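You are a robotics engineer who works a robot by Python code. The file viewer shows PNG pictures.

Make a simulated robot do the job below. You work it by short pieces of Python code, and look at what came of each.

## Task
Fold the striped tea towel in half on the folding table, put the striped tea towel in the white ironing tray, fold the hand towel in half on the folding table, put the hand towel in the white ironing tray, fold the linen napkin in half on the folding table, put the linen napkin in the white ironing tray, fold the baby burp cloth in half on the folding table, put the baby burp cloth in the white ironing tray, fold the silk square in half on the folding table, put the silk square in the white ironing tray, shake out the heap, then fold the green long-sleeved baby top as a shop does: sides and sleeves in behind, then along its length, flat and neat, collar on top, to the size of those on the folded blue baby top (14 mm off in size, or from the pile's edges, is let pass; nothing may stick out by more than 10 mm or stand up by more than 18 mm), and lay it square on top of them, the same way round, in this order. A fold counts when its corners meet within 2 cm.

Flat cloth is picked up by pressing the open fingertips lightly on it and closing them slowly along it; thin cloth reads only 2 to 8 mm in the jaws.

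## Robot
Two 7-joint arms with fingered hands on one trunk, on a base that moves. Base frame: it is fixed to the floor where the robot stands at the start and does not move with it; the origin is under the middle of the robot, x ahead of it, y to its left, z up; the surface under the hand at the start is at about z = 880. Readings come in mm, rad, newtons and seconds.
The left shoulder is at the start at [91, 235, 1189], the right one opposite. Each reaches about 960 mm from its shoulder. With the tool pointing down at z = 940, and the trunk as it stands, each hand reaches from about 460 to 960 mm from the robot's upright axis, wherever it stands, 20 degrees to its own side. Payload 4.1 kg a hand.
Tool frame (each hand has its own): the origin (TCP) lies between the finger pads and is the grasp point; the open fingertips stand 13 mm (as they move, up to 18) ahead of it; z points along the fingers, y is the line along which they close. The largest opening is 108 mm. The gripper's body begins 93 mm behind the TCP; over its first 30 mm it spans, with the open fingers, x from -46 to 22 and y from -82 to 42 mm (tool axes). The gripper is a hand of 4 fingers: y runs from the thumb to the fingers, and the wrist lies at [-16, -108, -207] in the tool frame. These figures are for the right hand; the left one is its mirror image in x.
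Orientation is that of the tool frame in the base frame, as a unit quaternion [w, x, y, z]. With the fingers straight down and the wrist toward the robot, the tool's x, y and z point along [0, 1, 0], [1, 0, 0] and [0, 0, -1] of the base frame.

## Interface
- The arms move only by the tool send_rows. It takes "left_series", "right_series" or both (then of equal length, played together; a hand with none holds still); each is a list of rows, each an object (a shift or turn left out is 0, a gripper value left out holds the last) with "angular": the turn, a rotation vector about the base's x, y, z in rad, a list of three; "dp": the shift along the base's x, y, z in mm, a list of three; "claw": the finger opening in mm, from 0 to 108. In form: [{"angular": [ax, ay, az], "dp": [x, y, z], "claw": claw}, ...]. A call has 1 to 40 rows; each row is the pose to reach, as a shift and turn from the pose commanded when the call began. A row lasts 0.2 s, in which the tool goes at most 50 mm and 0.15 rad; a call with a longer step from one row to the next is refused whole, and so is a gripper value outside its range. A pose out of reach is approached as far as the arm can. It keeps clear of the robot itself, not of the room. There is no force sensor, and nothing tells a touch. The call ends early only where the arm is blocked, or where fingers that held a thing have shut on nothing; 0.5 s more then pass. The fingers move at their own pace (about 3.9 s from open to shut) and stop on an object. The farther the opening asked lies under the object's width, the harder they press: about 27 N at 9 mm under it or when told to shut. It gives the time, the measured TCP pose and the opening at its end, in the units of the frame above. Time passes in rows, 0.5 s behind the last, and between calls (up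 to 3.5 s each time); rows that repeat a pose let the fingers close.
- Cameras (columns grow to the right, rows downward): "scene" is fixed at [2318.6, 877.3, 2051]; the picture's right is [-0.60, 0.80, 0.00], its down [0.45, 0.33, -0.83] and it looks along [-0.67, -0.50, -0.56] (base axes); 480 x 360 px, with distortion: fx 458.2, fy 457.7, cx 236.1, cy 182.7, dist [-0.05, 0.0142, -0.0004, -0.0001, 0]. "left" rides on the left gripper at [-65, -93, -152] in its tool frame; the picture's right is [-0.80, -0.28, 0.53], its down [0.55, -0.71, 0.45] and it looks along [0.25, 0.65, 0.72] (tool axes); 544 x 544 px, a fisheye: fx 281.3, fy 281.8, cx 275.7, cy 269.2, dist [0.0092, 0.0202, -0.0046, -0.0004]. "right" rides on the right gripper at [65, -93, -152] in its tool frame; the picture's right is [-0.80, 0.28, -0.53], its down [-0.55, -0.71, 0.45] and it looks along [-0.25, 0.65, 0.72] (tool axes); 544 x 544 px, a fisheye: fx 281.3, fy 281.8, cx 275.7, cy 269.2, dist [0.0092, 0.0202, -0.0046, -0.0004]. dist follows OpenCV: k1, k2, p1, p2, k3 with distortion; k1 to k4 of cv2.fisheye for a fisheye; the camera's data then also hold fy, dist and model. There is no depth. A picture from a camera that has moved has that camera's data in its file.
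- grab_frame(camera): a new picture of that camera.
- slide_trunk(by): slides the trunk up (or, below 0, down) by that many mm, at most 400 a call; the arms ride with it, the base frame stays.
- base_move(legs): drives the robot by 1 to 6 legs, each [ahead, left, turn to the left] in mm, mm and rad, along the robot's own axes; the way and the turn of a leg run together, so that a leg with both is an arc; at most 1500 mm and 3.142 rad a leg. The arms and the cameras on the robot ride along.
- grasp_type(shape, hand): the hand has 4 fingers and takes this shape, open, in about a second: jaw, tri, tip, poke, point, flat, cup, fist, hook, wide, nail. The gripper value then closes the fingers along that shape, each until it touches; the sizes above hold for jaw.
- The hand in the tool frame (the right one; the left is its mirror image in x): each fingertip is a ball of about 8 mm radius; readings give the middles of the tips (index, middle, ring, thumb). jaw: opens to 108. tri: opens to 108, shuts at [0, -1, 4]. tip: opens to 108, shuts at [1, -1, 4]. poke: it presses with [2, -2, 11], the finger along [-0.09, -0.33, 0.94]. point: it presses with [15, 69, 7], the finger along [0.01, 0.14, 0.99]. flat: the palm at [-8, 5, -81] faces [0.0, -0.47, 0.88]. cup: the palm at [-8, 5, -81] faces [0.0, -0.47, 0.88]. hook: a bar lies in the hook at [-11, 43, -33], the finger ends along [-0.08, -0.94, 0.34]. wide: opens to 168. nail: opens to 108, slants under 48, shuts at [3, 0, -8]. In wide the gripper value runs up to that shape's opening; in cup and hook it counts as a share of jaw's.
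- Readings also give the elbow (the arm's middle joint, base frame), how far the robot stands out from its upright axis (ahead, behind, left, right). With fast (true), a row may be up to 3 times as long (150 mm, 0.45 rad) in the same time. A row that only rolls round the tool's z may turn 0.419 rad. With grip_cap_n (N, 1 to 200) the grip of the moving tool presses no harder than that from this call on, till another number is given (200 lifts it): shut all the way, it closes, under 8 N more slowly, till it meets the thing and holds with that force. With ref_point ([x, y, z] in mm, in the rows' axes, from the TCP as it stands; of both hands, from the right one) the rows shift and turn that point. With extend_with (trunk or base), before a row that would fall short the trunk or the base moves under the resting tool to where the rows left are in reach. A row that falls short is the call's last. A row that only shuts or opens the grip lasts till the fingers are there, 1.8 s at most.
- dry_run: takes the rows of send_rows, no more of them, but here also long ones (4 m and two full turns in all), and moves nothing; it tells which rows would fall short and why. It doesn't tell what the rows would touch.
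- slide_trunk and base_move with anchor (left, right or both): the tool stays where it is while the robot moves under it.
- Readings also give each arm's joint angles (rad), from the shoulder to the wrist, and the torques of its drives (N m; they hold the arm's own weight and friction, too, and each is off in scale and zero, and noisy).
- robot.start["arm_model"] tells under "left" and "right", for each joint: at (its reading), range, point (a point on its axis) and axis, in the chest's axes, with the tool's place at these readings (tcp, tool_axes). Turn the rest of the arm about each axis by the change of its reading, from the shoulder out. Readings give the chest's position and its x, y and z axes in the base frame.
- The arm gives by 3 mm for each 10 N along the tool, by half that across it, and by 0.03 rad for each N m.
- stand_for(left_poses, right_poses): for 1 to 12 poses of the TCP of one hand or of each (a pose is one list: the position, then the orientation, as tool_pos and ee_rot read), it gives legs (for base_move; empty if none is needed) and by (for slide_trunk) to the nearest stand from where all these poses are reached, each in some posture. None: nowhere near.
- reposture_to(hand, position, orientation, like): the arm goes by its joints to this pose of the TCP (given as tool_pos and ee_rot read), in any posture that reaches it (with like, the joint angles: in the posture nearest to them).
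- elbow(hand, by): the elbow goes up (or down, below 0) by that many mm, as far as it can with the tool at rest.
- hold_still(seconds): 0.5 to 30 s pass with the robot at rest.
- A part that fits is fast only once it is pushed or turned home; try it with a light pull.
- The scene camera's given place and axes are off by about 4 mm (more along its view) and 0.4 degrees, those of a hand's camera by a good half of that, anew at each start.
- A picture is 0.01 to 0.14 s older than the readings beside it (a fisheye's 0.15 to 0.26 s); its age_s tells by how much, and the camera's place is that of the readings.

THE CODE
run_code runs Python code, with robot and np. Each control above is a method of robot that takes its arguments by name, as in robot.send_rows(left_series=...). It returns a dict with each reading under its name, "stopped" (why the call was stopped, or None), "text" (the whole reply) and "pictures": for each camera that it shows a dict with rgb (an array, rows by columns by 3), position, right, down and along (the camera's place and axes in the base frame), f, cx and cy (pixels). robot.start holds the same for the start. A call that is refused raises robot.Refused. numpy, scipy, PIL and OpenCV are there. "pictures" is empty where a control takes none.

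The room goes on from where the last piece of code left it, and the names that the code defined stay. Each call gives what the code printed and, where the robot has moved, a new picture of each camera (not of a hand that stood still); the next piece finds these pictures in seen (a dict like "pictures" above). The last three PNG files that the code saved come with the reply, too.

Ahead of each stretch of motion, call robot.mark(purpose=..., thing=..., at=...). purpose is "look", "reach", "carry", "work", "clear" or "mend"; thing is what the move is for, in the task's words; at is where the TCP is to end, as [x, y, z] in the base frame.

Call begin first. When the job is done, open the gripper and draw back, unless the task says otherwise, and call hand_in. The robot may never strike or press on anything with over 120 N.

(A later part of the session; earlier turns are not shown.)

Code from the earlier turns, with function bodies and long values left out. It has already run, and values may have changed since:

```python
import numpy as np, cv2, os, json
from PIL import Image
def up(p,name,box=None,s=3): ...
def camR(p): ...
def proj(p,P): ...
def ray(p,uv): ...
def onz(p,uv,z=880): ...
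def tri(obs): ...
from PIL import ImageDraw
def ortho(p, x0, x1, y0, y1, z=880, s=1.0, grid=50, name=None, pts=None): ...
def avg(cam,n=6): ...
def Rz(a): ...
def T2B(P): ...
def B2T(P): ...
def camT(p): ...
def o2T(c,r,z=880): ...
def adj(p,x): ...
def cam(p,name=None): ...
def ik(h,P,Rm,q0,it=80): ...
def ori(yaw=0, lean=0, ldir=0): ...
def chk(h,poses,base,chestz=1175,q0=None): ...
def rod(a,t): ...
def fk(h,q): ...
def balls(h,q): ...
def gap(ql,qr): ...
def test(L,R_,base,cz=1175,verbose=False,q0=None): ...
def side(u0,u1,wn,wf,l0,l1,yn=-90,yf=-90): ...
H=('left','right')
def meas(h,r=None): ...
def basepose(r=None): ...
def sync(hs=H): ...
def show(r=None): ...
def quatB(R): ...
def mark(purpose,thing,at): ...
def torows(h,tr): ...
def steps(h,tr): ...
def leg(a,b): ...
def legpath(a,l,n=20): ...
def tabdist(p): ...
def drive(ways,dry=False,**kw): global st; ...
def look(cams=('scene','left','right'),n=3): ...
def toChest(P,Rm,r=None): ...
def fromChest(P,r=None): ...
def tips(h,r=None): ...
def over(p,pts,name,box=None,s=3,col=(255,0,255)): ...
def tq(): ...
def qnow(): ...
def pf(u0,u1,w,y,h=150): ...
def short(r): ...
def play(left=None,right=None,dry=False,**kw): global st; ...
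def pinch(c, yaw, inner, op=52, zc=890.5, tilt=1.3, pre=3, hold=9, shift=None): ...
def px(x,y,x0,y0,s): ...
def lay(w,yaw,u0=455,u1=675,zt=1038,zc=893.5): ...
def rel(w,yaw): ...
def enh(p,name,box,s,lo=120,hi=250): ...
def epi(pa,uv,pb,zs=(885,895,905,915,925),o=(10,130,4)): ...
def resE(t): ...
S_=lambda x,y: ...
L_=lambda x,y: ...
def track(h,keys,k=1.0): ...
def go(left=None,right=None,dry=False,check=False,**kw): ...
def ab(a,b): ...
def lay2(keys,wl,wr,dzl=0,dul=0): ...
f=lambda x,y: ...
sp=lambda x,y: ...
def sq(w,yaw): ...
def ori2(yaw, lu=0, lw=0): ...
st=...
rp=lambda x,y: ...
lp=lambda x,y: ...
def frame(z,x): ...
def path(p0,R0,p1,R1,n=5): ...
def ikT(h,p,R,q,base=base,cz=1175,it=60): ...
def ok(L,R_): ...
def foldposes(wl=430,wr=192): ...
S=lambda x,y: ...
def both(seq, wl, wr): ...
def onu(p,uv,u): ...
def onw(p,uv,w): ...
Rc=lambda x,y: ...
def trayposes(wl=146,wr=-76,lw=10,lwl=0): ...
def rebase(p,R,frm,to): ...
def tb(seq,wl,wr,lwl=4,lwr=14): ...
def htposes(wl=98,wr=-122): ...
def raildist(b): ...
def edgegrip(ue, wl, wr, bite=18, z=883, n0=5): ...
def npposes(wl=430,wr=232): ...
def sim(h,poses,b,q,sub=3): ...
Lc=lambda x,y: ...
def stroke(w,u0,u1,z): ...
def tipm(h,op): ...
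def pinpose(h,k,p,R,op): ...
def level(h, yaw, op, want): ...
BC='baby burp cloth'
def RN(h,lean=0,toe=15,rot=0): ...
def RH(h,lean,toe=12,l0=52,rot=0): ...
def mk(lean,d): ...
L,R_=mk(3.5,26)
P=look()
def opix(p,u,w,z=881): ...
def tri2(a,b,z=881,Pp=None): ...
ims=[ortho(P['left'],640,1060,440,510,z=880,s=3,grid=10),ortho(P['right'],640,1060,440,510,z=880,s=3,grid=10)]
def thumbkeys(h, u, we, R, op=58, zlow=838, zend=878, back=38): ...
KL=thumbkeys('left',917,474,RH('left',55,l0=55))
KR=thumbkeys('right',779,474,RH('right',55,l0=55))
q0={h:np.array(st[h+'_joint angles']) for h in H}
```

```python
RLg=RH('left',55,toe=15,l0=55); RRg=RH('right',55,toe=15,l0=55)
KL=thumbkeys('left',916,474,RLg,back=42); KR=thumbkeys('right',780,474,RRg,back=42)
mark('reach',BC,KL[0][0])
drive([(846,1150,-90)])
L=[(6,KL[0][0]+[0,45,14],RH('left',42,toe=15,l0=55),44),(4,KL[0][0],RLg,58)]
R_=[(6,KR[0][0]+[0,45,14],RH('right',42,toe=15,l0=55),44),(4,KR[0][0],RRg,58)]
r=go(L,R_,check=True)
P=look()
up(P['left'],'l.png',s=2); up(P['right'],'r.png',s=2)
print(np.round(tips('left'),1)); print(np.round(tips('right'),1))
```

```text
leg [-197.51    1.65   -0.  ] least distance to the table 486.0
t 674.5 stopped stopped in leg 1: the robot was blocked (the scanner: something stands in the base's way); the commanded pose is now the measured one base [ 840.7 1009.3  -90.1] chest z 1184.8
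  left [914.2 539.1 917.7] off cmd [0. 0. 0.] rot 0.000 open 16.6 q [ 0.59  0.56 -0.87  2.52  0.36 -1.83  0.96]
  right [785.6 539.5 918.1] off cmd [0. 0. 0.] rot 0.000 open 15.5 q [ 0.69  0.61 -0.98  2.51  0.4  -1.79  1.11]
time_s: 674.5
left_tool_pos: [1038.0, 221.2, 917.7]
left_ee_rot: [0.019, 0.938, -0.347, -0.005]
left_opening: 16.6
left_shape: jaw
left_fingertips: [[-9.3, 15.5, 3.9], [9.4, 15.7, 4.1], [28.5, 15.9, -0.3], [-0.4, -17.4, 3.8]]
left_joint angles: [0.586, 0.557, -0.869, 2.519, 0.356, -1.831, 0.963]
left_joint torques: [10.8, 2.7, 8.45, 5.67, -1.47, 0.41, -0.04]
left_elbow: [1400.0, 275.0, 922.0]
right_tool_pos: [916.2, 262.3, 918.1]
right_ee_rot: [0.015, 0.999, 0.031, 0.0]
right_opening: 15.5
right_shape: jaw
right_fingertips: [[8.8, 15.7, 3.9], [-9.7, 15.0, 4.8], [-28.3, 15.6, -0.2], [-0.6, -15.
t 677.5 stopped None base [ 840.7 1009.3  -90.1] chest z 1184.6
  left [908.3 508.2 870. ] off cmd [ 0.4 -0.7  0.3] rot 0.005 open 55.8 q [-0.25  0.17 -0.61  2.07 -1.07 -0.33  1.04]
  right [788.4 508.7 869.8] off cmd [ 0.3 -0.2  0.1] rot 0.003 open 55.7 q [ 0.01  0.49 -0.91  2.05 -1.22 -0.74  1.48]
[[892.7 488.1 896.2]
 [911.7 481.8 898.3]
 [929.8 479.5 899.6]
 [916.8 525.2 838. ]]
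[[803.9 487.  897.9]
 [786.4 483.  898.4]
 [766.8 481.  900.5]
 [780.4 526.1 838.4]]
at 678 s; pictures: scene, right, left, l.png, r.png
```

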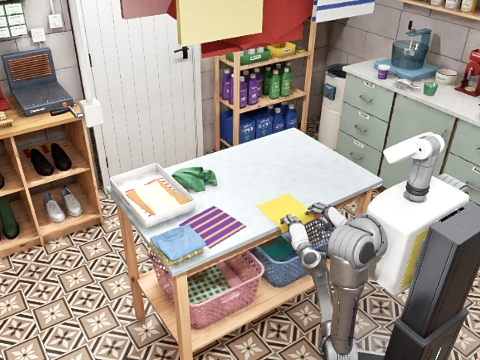

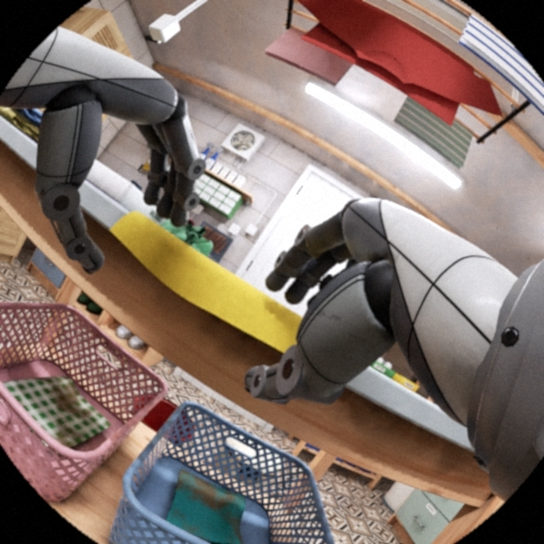

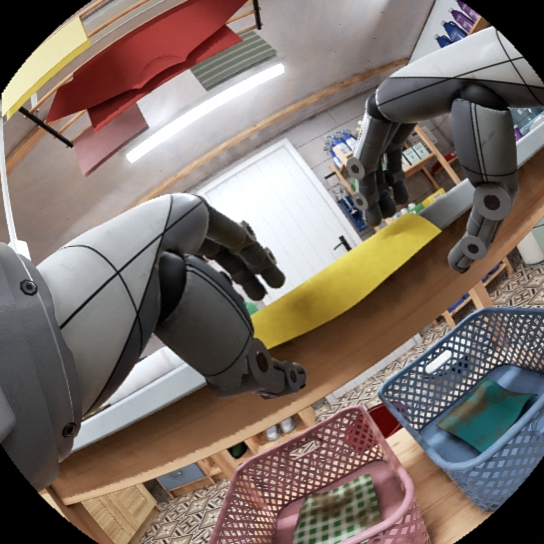

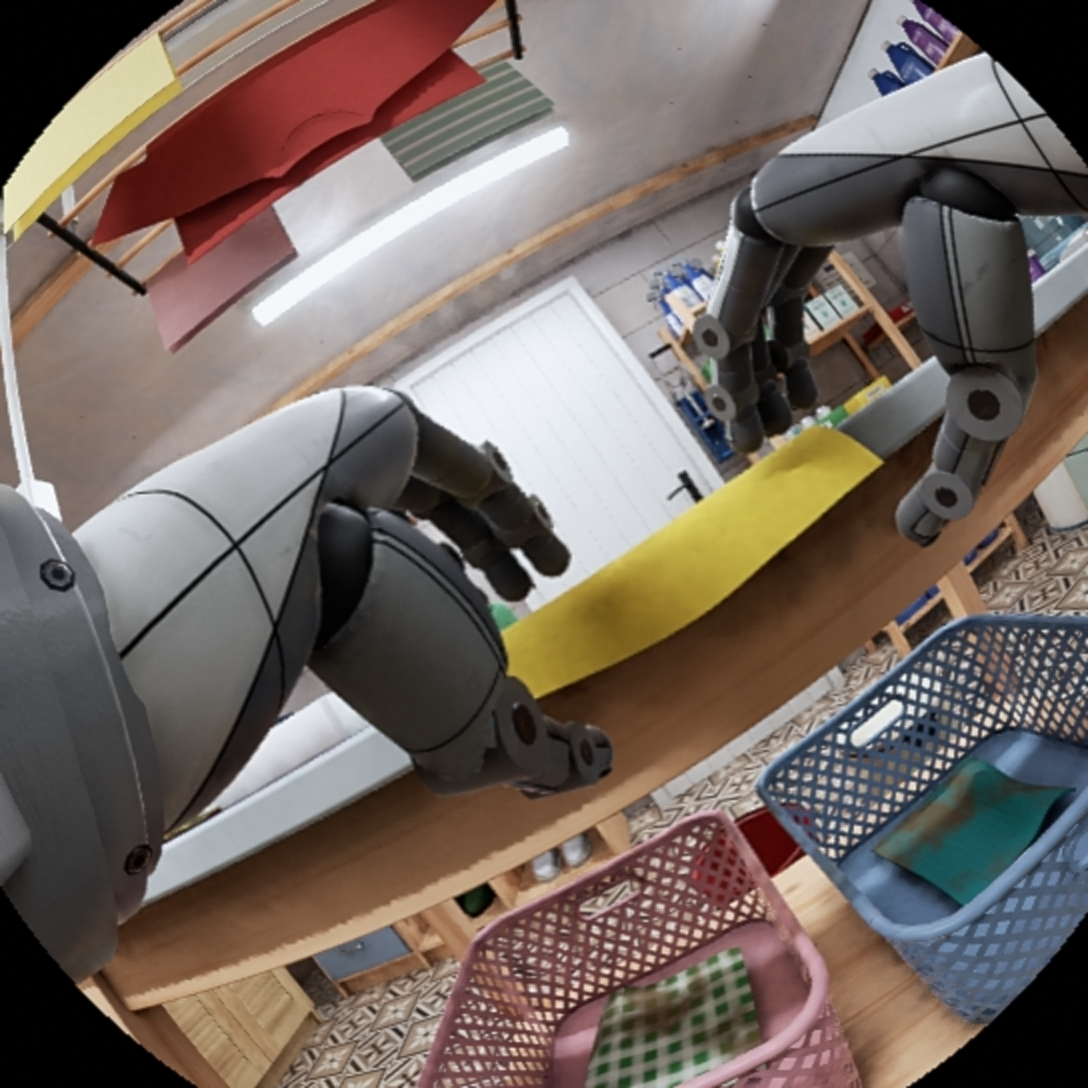

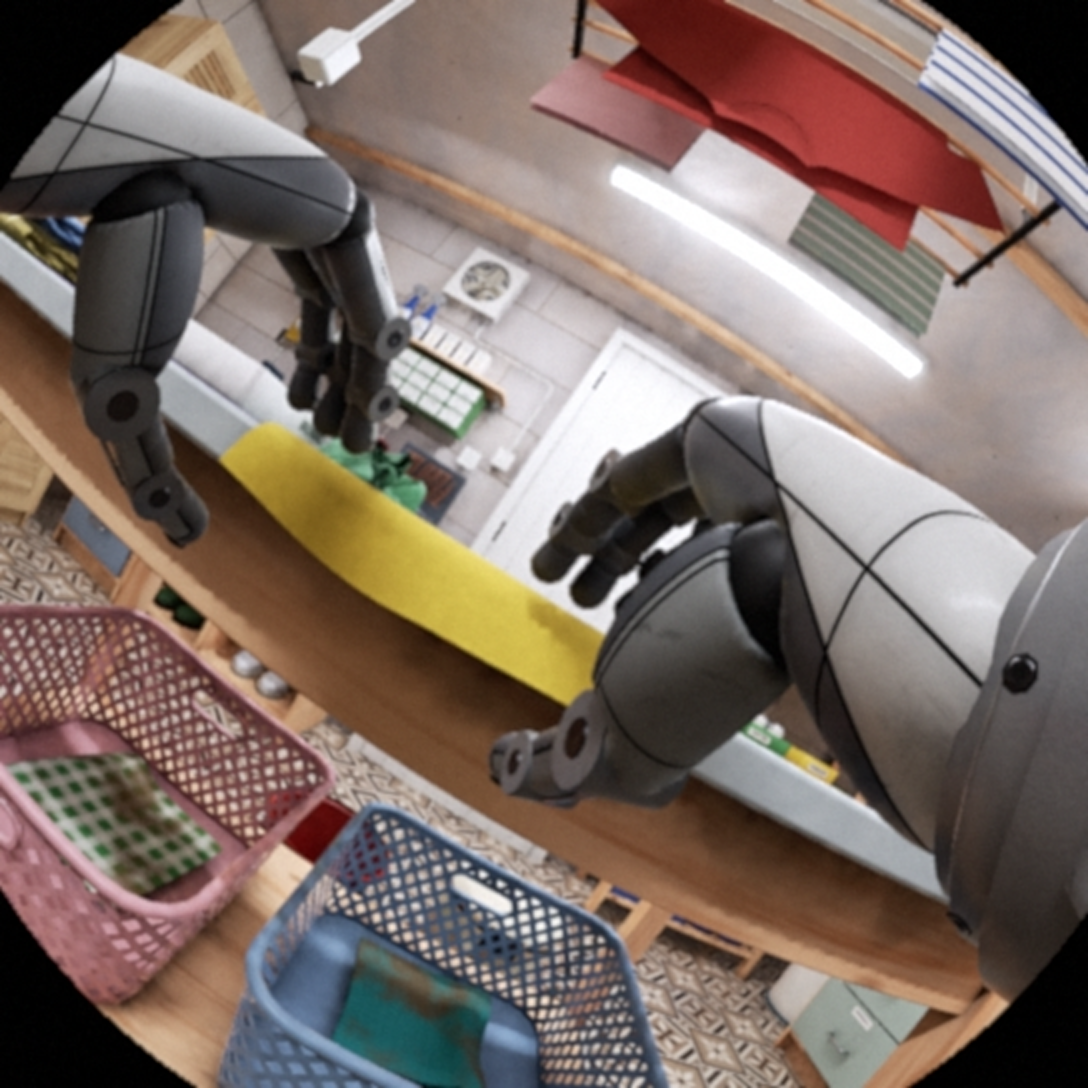

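```python
print(np.round(onw(P['left'],px(882,461,0,0,2),495),1),np.round(onw(P['right'],px(221,459,0,0,2),496),1))
print(np.round(onw(P['left'],px(540,697,0,0,2),496),1),np.round(onw(P['right'],px(572,705,0,0,2),495),1))
print(B2T(st['left_elbow']),B2T(st['right_elbow']))
def gk(K): return [(3,K[1][0],None,58),(1,None,None,58),(4,K[2][0],None,42),(8,K[3][0],None,0),(3,None,None,0)]
print(ok(gk(KL),gk(KR)))
def fk2(seq,ul,ur,toe=15,l0=55,c=0):
    return [(n,(ul,w,z),RH('left',l,toe=toe,l0=l0),c) for n,w,z,l in seq],[(n,(ur,w,z),RH('right',l,toe=toe,l0=l0),c) for n,w,z,l in seq]
Lf,Rf=fk2([(3,470,925,42),(4,435,962,22),(3,395,965,8),(4,355,925,-5),(3,341,902,-10)],915,781)
print(ok(gk(KL)+Lf,gk(KR)+Rf))
```

```text
[761.7 495.  860.4] [935.7 496.  861.3]
[924. 496. 860.] [769.  495.  858.9]
[1125.85152849 1015.83243982  810.        ] [445.47428096 915.66951735 835.1       ]
OK
OK
at 678 s; pictures: scene
```

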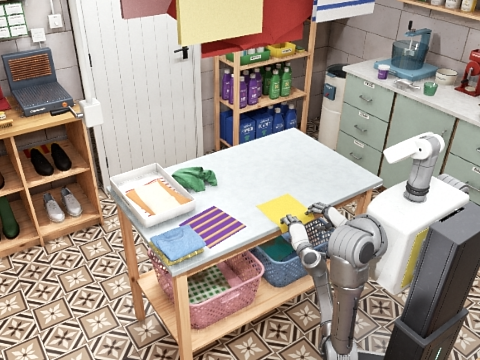

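```python
mark('reach',BC,KL[3][0])
r=go(gk(KL),gk(KR),grip_cap_n=12)
P=look()
up(P['left'],'l.png',(150,130,520,430),3); up(P['right'],'r.png',(20,130,390,430),3)
print(np.round(tips('left'),1)); print(np.round(tips('right'),1))
```

```text
t 682.9 stopped None base [ 840.7 1009.3  -90.1] chest z 1184.7
  left [916.2 481.5 889.2] off cmd [-0.1 -0.1  2.1] rot 0.008 open 0.0 q [-0.14  0.23 -0.62  2.08 -0.95 -0.43  1.01]
  right [780.3 481.5 888.7] off cmd [ 0.6 -0.1  1.6] rot 0.006 open 0.0 q [ 0.08  0.5  -0.88  2.06 -1.12 -0.74  1.42]
[[905.3 480.7 889. ]
 [925.2 471.6 888.3]
 [943.2 474.2 888.6]
 [915.5 483.4 877.2]]
[[789.9 477.9 888.9]
 [773.1 473.1 889.5]
 [753.5 473.6 887.2]
 [781.  484.1 877.3]]
at 683 s; pictures: scene, right, left, l.png, r.png
```

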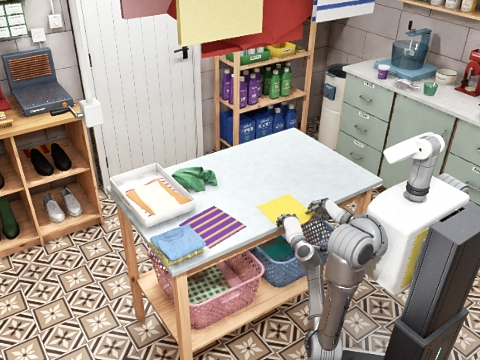

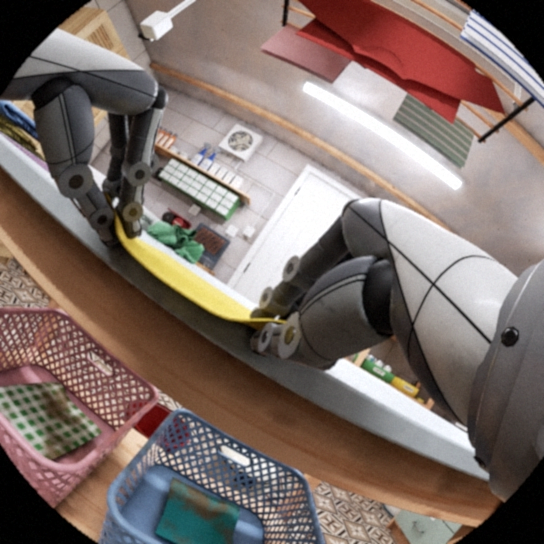

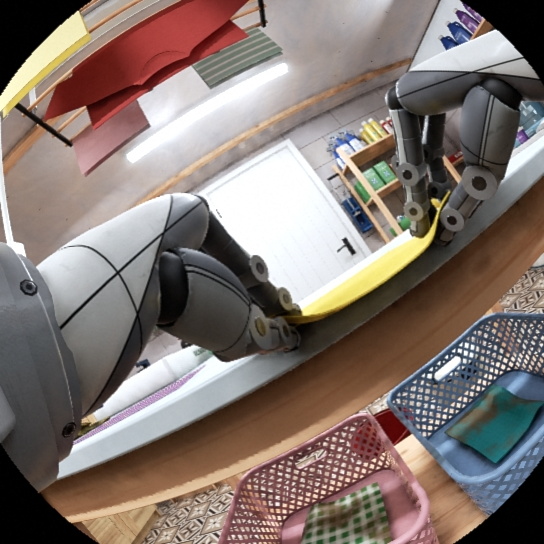

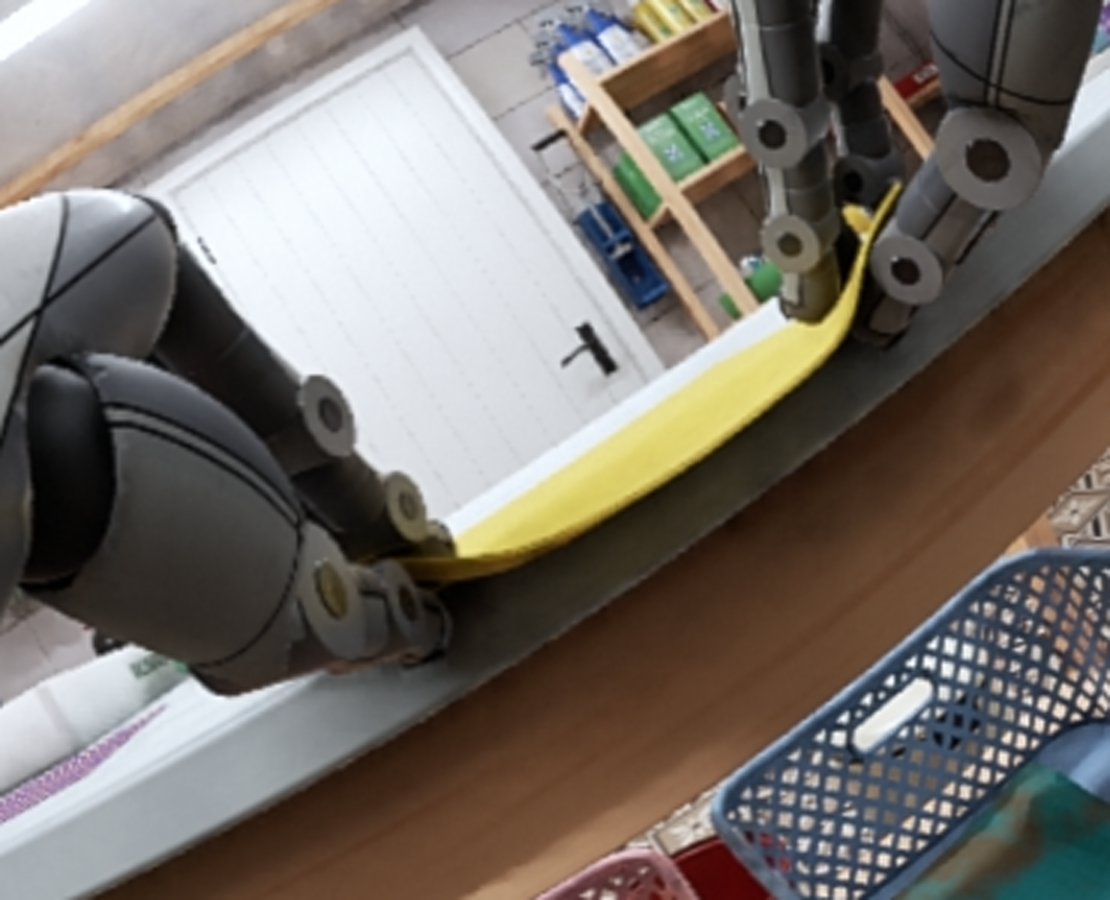

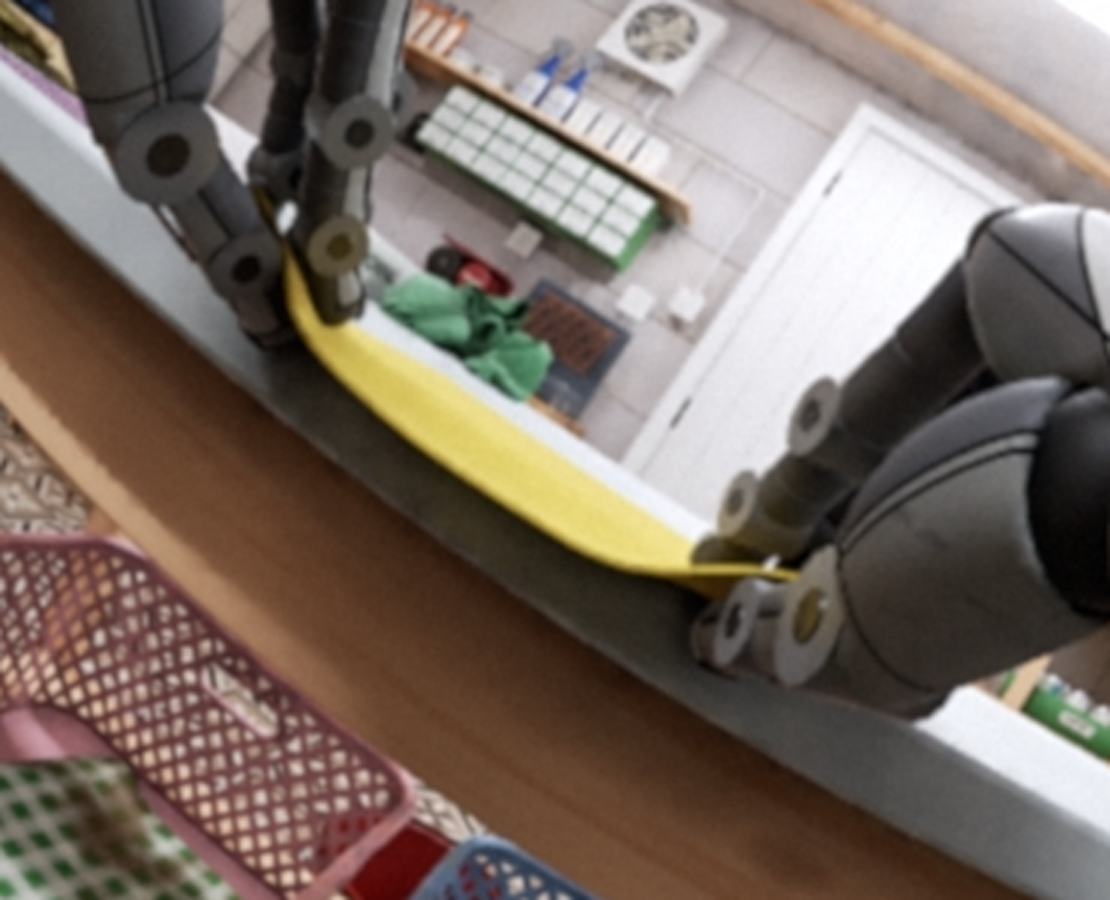

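```python
seq=[(2,472,905,50,915,780.5),(3,440,940,32,913,780),(3,406,952,14,912,779),(3,376,935,0,911,778),(3,356,912,-10,910.5,777.5),(2,350,902,-13,910.5,777.5)]
L=[(n,(ul,w,z),RH('left',l,toe=15,l0=55),0) for n,w,z,l,ul,ur in seq]; R_=[(n,(ur,w,z),RH('right',l,toe=15,l0=55),0) for n,w,z,l,ul,ur in seq]
mark('work',BC,(910.5,350,902))
r=go(L,R_,check=True)
P=look()
up(P['left'],'l.png',(150,100,520,470),3); up(P['right'],'r.png',(20,100,390,470),3)
ims=[ortho(P[c],720,980,260,500,z=883,s=3,grid=20) for c in('left','right')]
Image.fromarray(np.hstack(ims)).save('o.png')
print(np.round(tips('left'),1)); print(np.round(tips('right'),1))
```

```text
t 686.6 stopped None base [ 840.7 1009.3  -90.1] chest z 1184.2
  left [911.2 349.6 901.8] off cmd [ 0.7 -0.4 -0.2] rot 0.003 open 0.0 q [ 0.74  0.28 -0.43  1.78  0.58 -1.74  0.76]
  right [778.8 349.1 903.5] off cmd [ 1.3 -0.9  1.5] rot 0.001 open 0.0 q [ 0.8   0.45 -0.61  1.81  0.73 -1.62  0.94]
[[901.1 346.5 898.1]
 [918.6 347.7 893.2]
 [938.2 347.4 894.9]
 [910.1 359.7 898.8]]
[[790.6 348.  900.7]
 [771.4 346.3 896.5]
 [751.9 347.4 895.7]
 [778.2 362.5 901.6]]
at 690 s; pictures: scene, right, left, l.png, r.png, o.png
```

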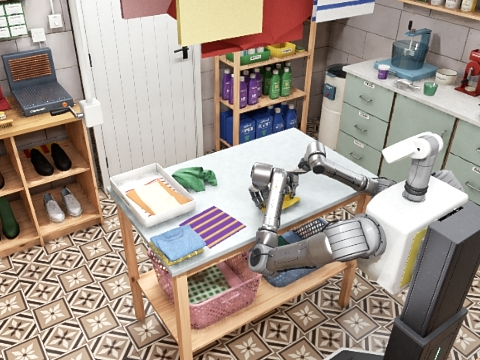

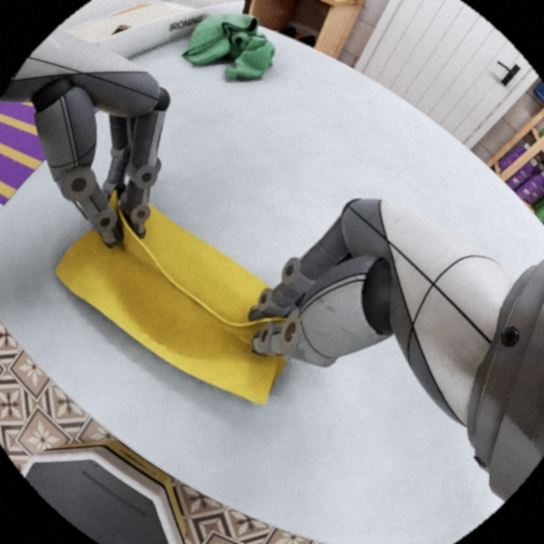

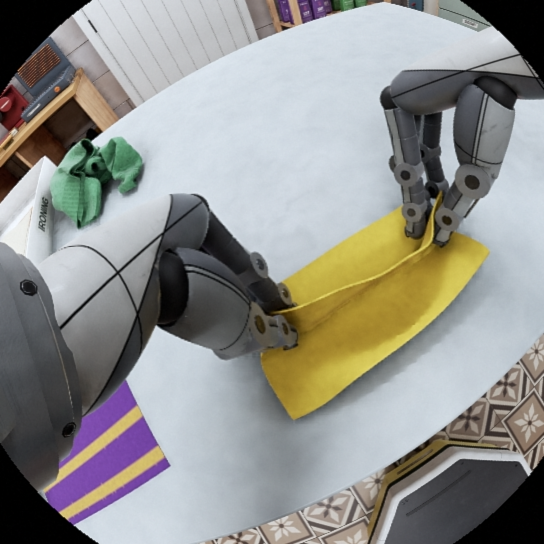

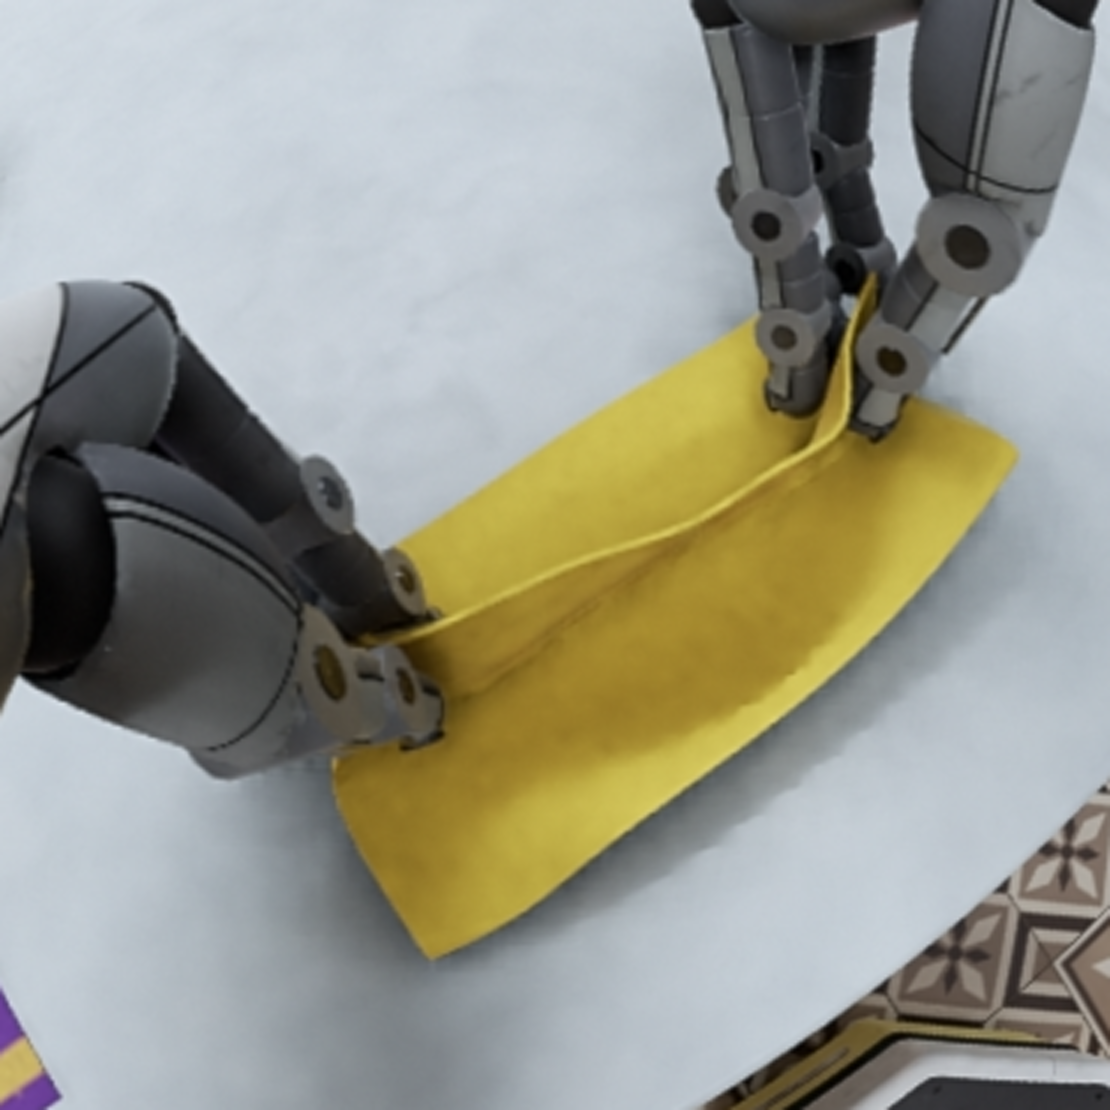

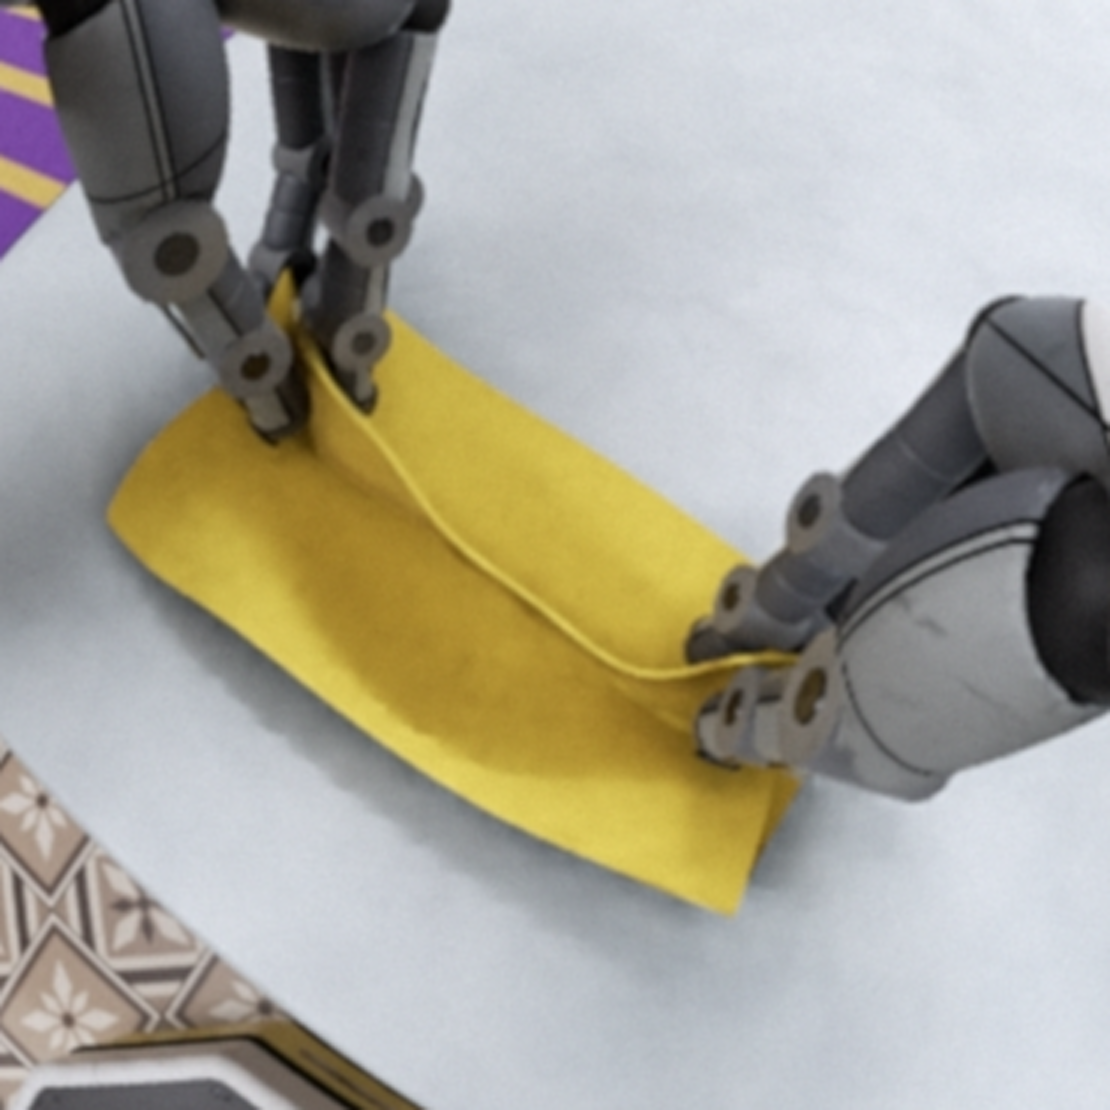

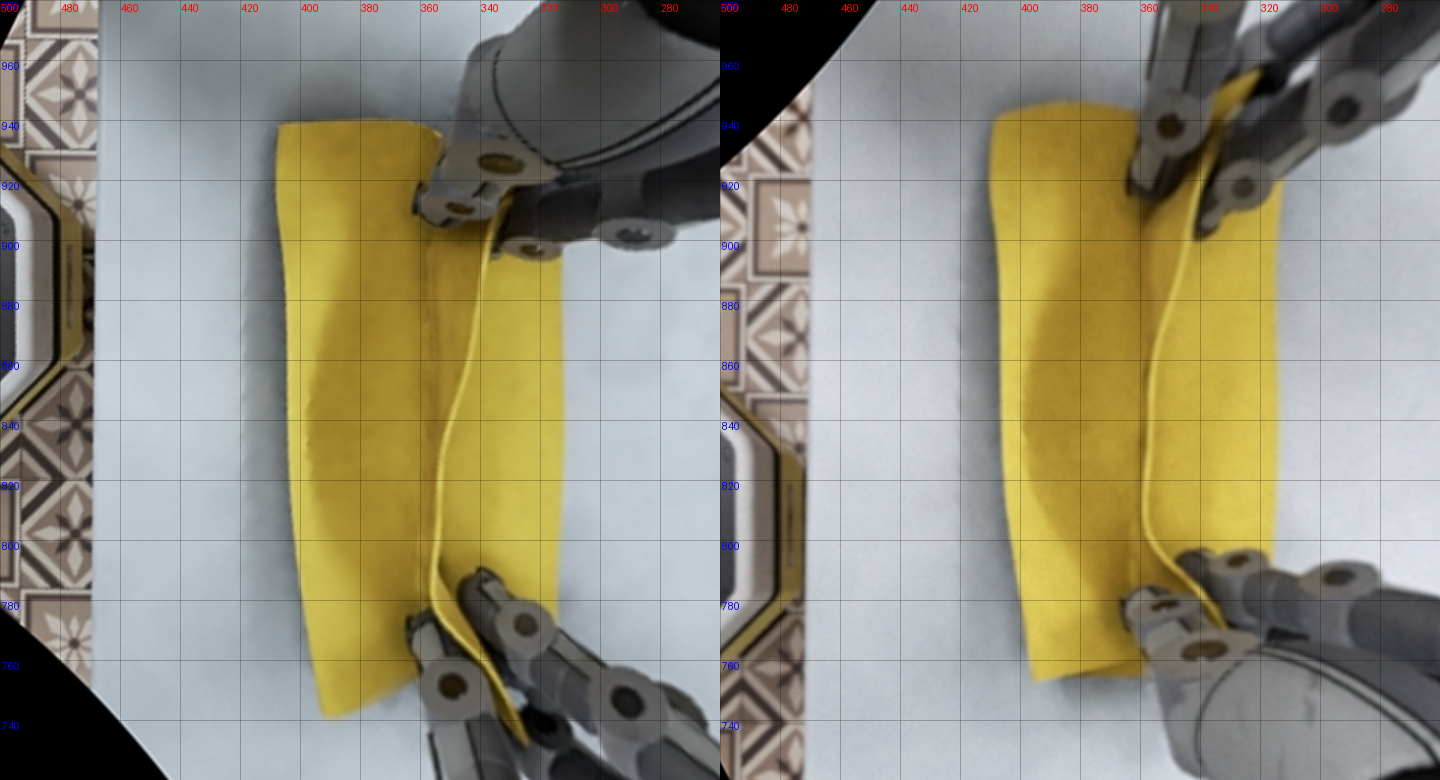

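```python
def rel(h,u):
    return [(2,(u,349,903),None,50),(8,(u,329,915),RH(h,-15,toe=15,l0=55),50),(1,None,None,50),(3,(u,335,950),RH(h,-10,toe=15,l0=55),50),(5,(u,395,950),RN(h,2,22),14),(2,None,None,14)]
mark('clear',BC,(910,395,950))
r=go(rel('left',910.5),rel('right',777.5),check=True)
P=look()
up(P['left'],'l.png',(150,100,520,470),3); up(P['right'],'r.png',(20,100,390,470),3)
ims=[ortho(P[c],720,980,260,500,z=885,s=3,grid=20) for c in('left','right')]
Image.fromarray(np.hstack(ims)).save('o.png')
```

```text
t 696.7 stopped None base [ 840.7 1009.3  -90.1] chest z 1184.6
  left [911.3 394.8 949.9] off cmd [ 0.8 -0.2 -0.1] rot 0.005 open 15.8 q [ 0.71  0.38 -0.57  2.1   0.47 -1.75  0.63]
  right [778.2 394.7 949.7] off cmd [ 0.7 -0.3 -0.3] rot 0.005 open 14.5 q [ 0.79  0.54 -0.72  2.12  0.56 -1.64  0.81]
at 697 s; pictures: scene, right, left, l.png, r.png, o.png
```

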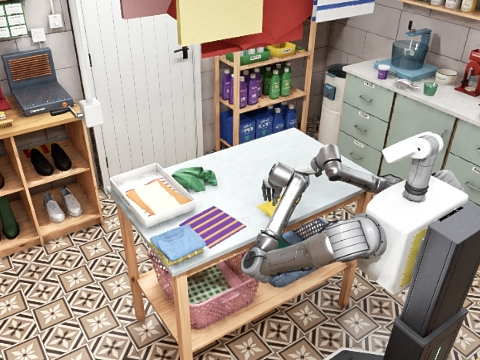

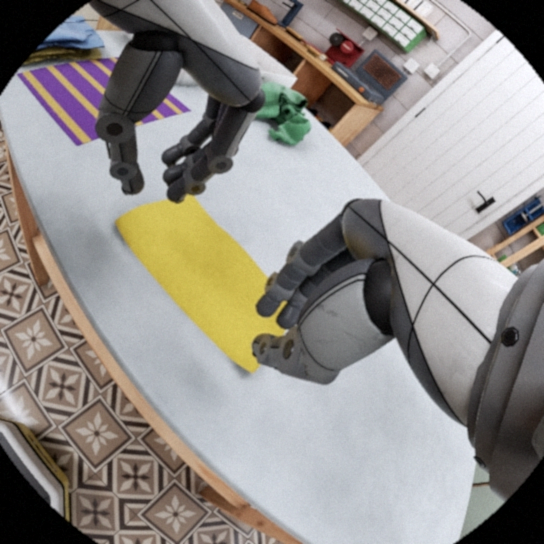

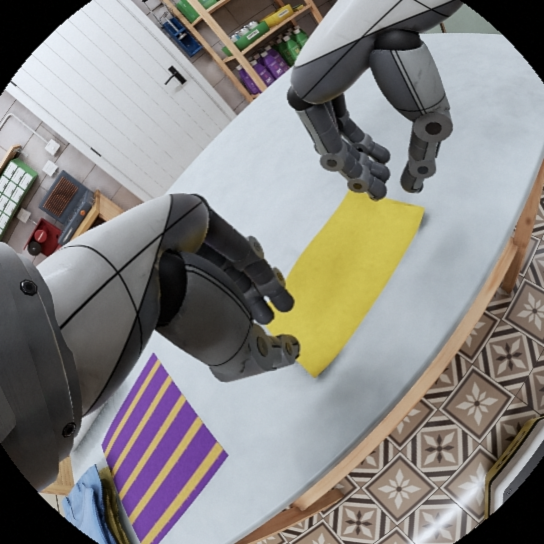

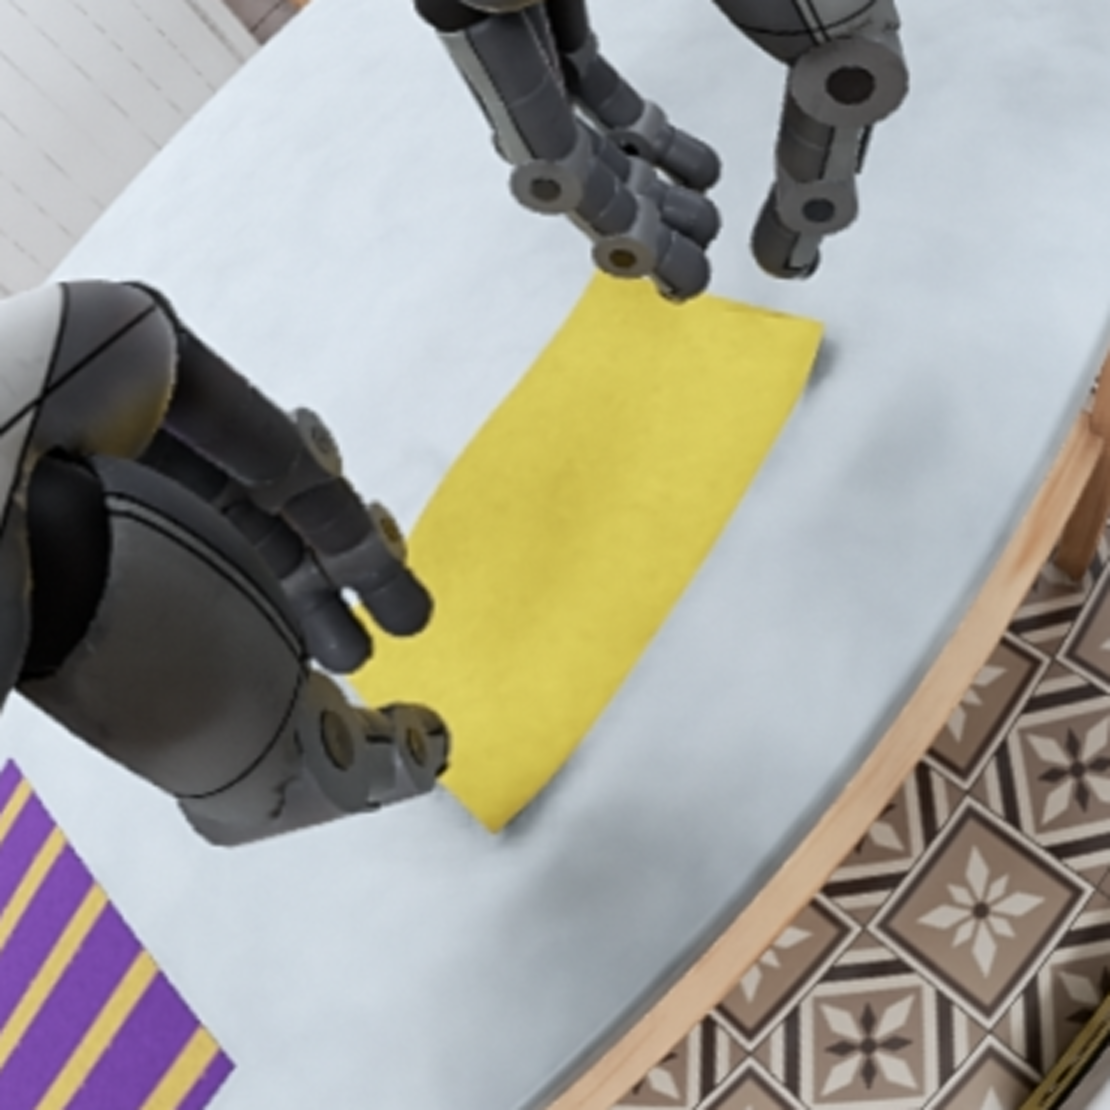

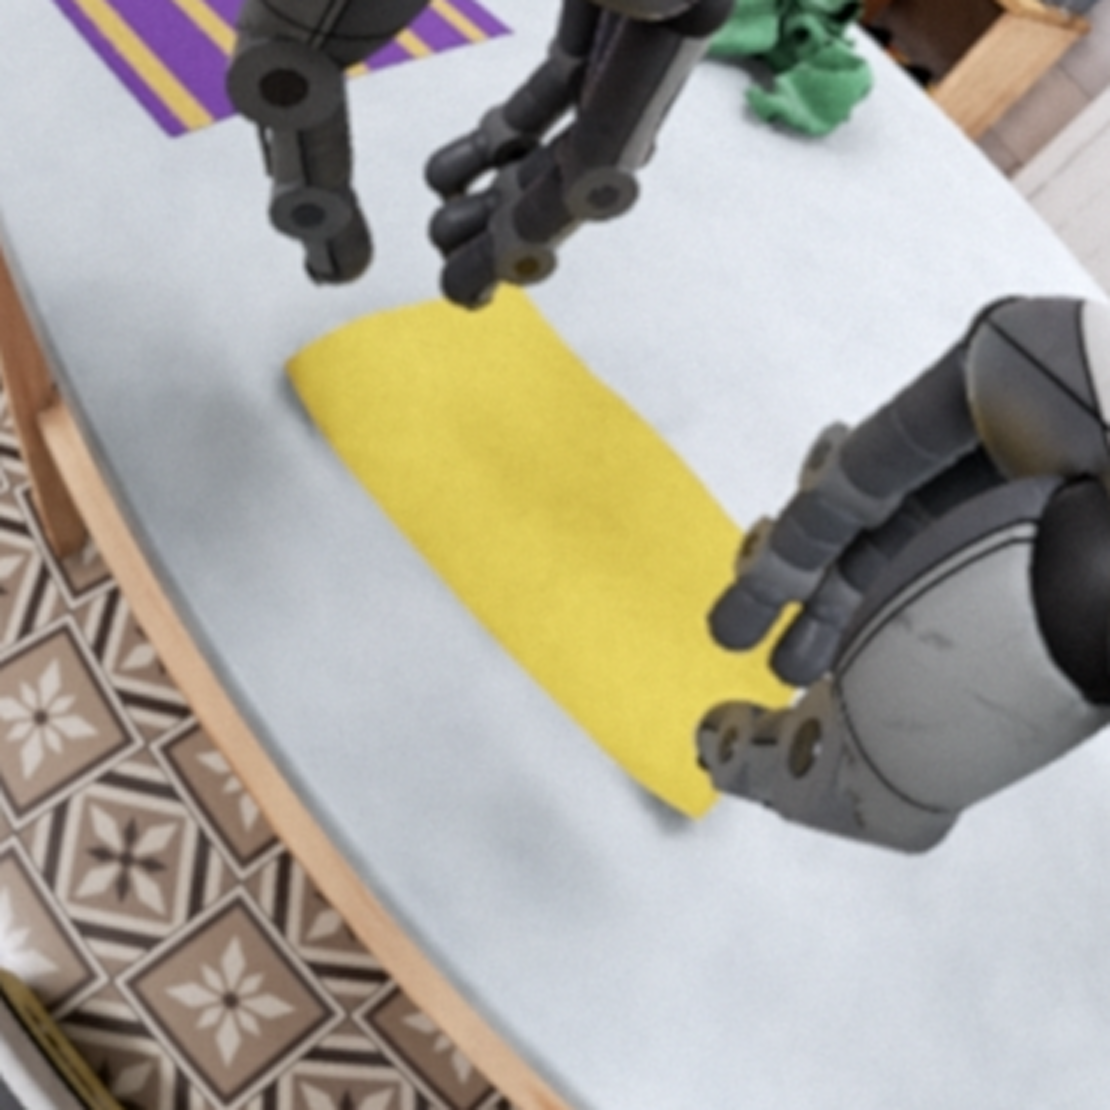

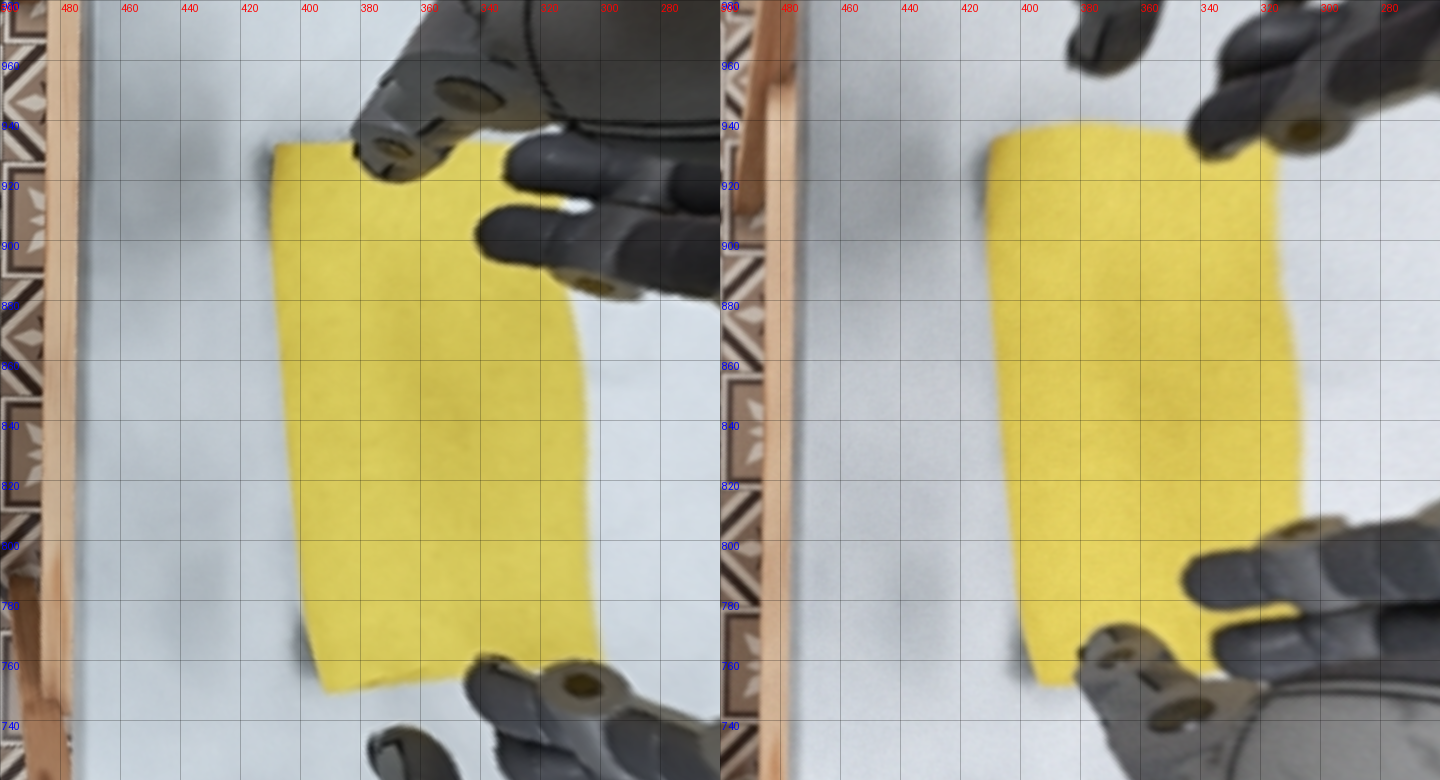

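```python
PB1=P=look(n=14)
def oenh(p,u0,u1,w0,w1,z,s,ch=1,grid=10):
    im=ortho(p,u0,u1,w0,w1,z=z,s=s,grid=0).astype(np.float32)
    g=cv2.GaussianBlur(im[...,0]+im[...,1],(0,0),s*0.7); m=(im[...,0]-im[...,2])>60
    lo,hi=np.percentile(g[m],[4,99]); o=np.clip((g-lo)/(hi-lo),0,1)*255
    o=np.stack([o,o,np.where(m,o*0.6,255)],-1).astype(np.uint8)
    I=Image.fromarray(o); D=ImageDraw.Draw(I,'RGBA')
    for x in range(int(np.ceil(u0/20))*20,u1+1,20): r=(u1-x)*s; D.line([(0,r),(12,r)],fill=(255,0,0,255)); D.text((14,r),str(x),fill=(255,0,0,255))
    for y in range(int(np.ceil(w0/20))*20,w1+1,20): c=(w1-y)*s; D.line([(c,0),(c,12)],fill=(255,0,0,255)); D.text((c+1,12),str(y),fill=(255,0,0,255))
    return np.array(I)
Image.fromarray(np.hstack([oenh(P[c],730,960,280,430,885,4.5) for c in('left','right')])).save('o.png')
up(P['left'],'l.png',(330,170,440,260),10)
up(P['scene'],'s.png',(240,175,320,235),12)
```

```text
at 697 s; pictures: o.png, l.png, s.png
```

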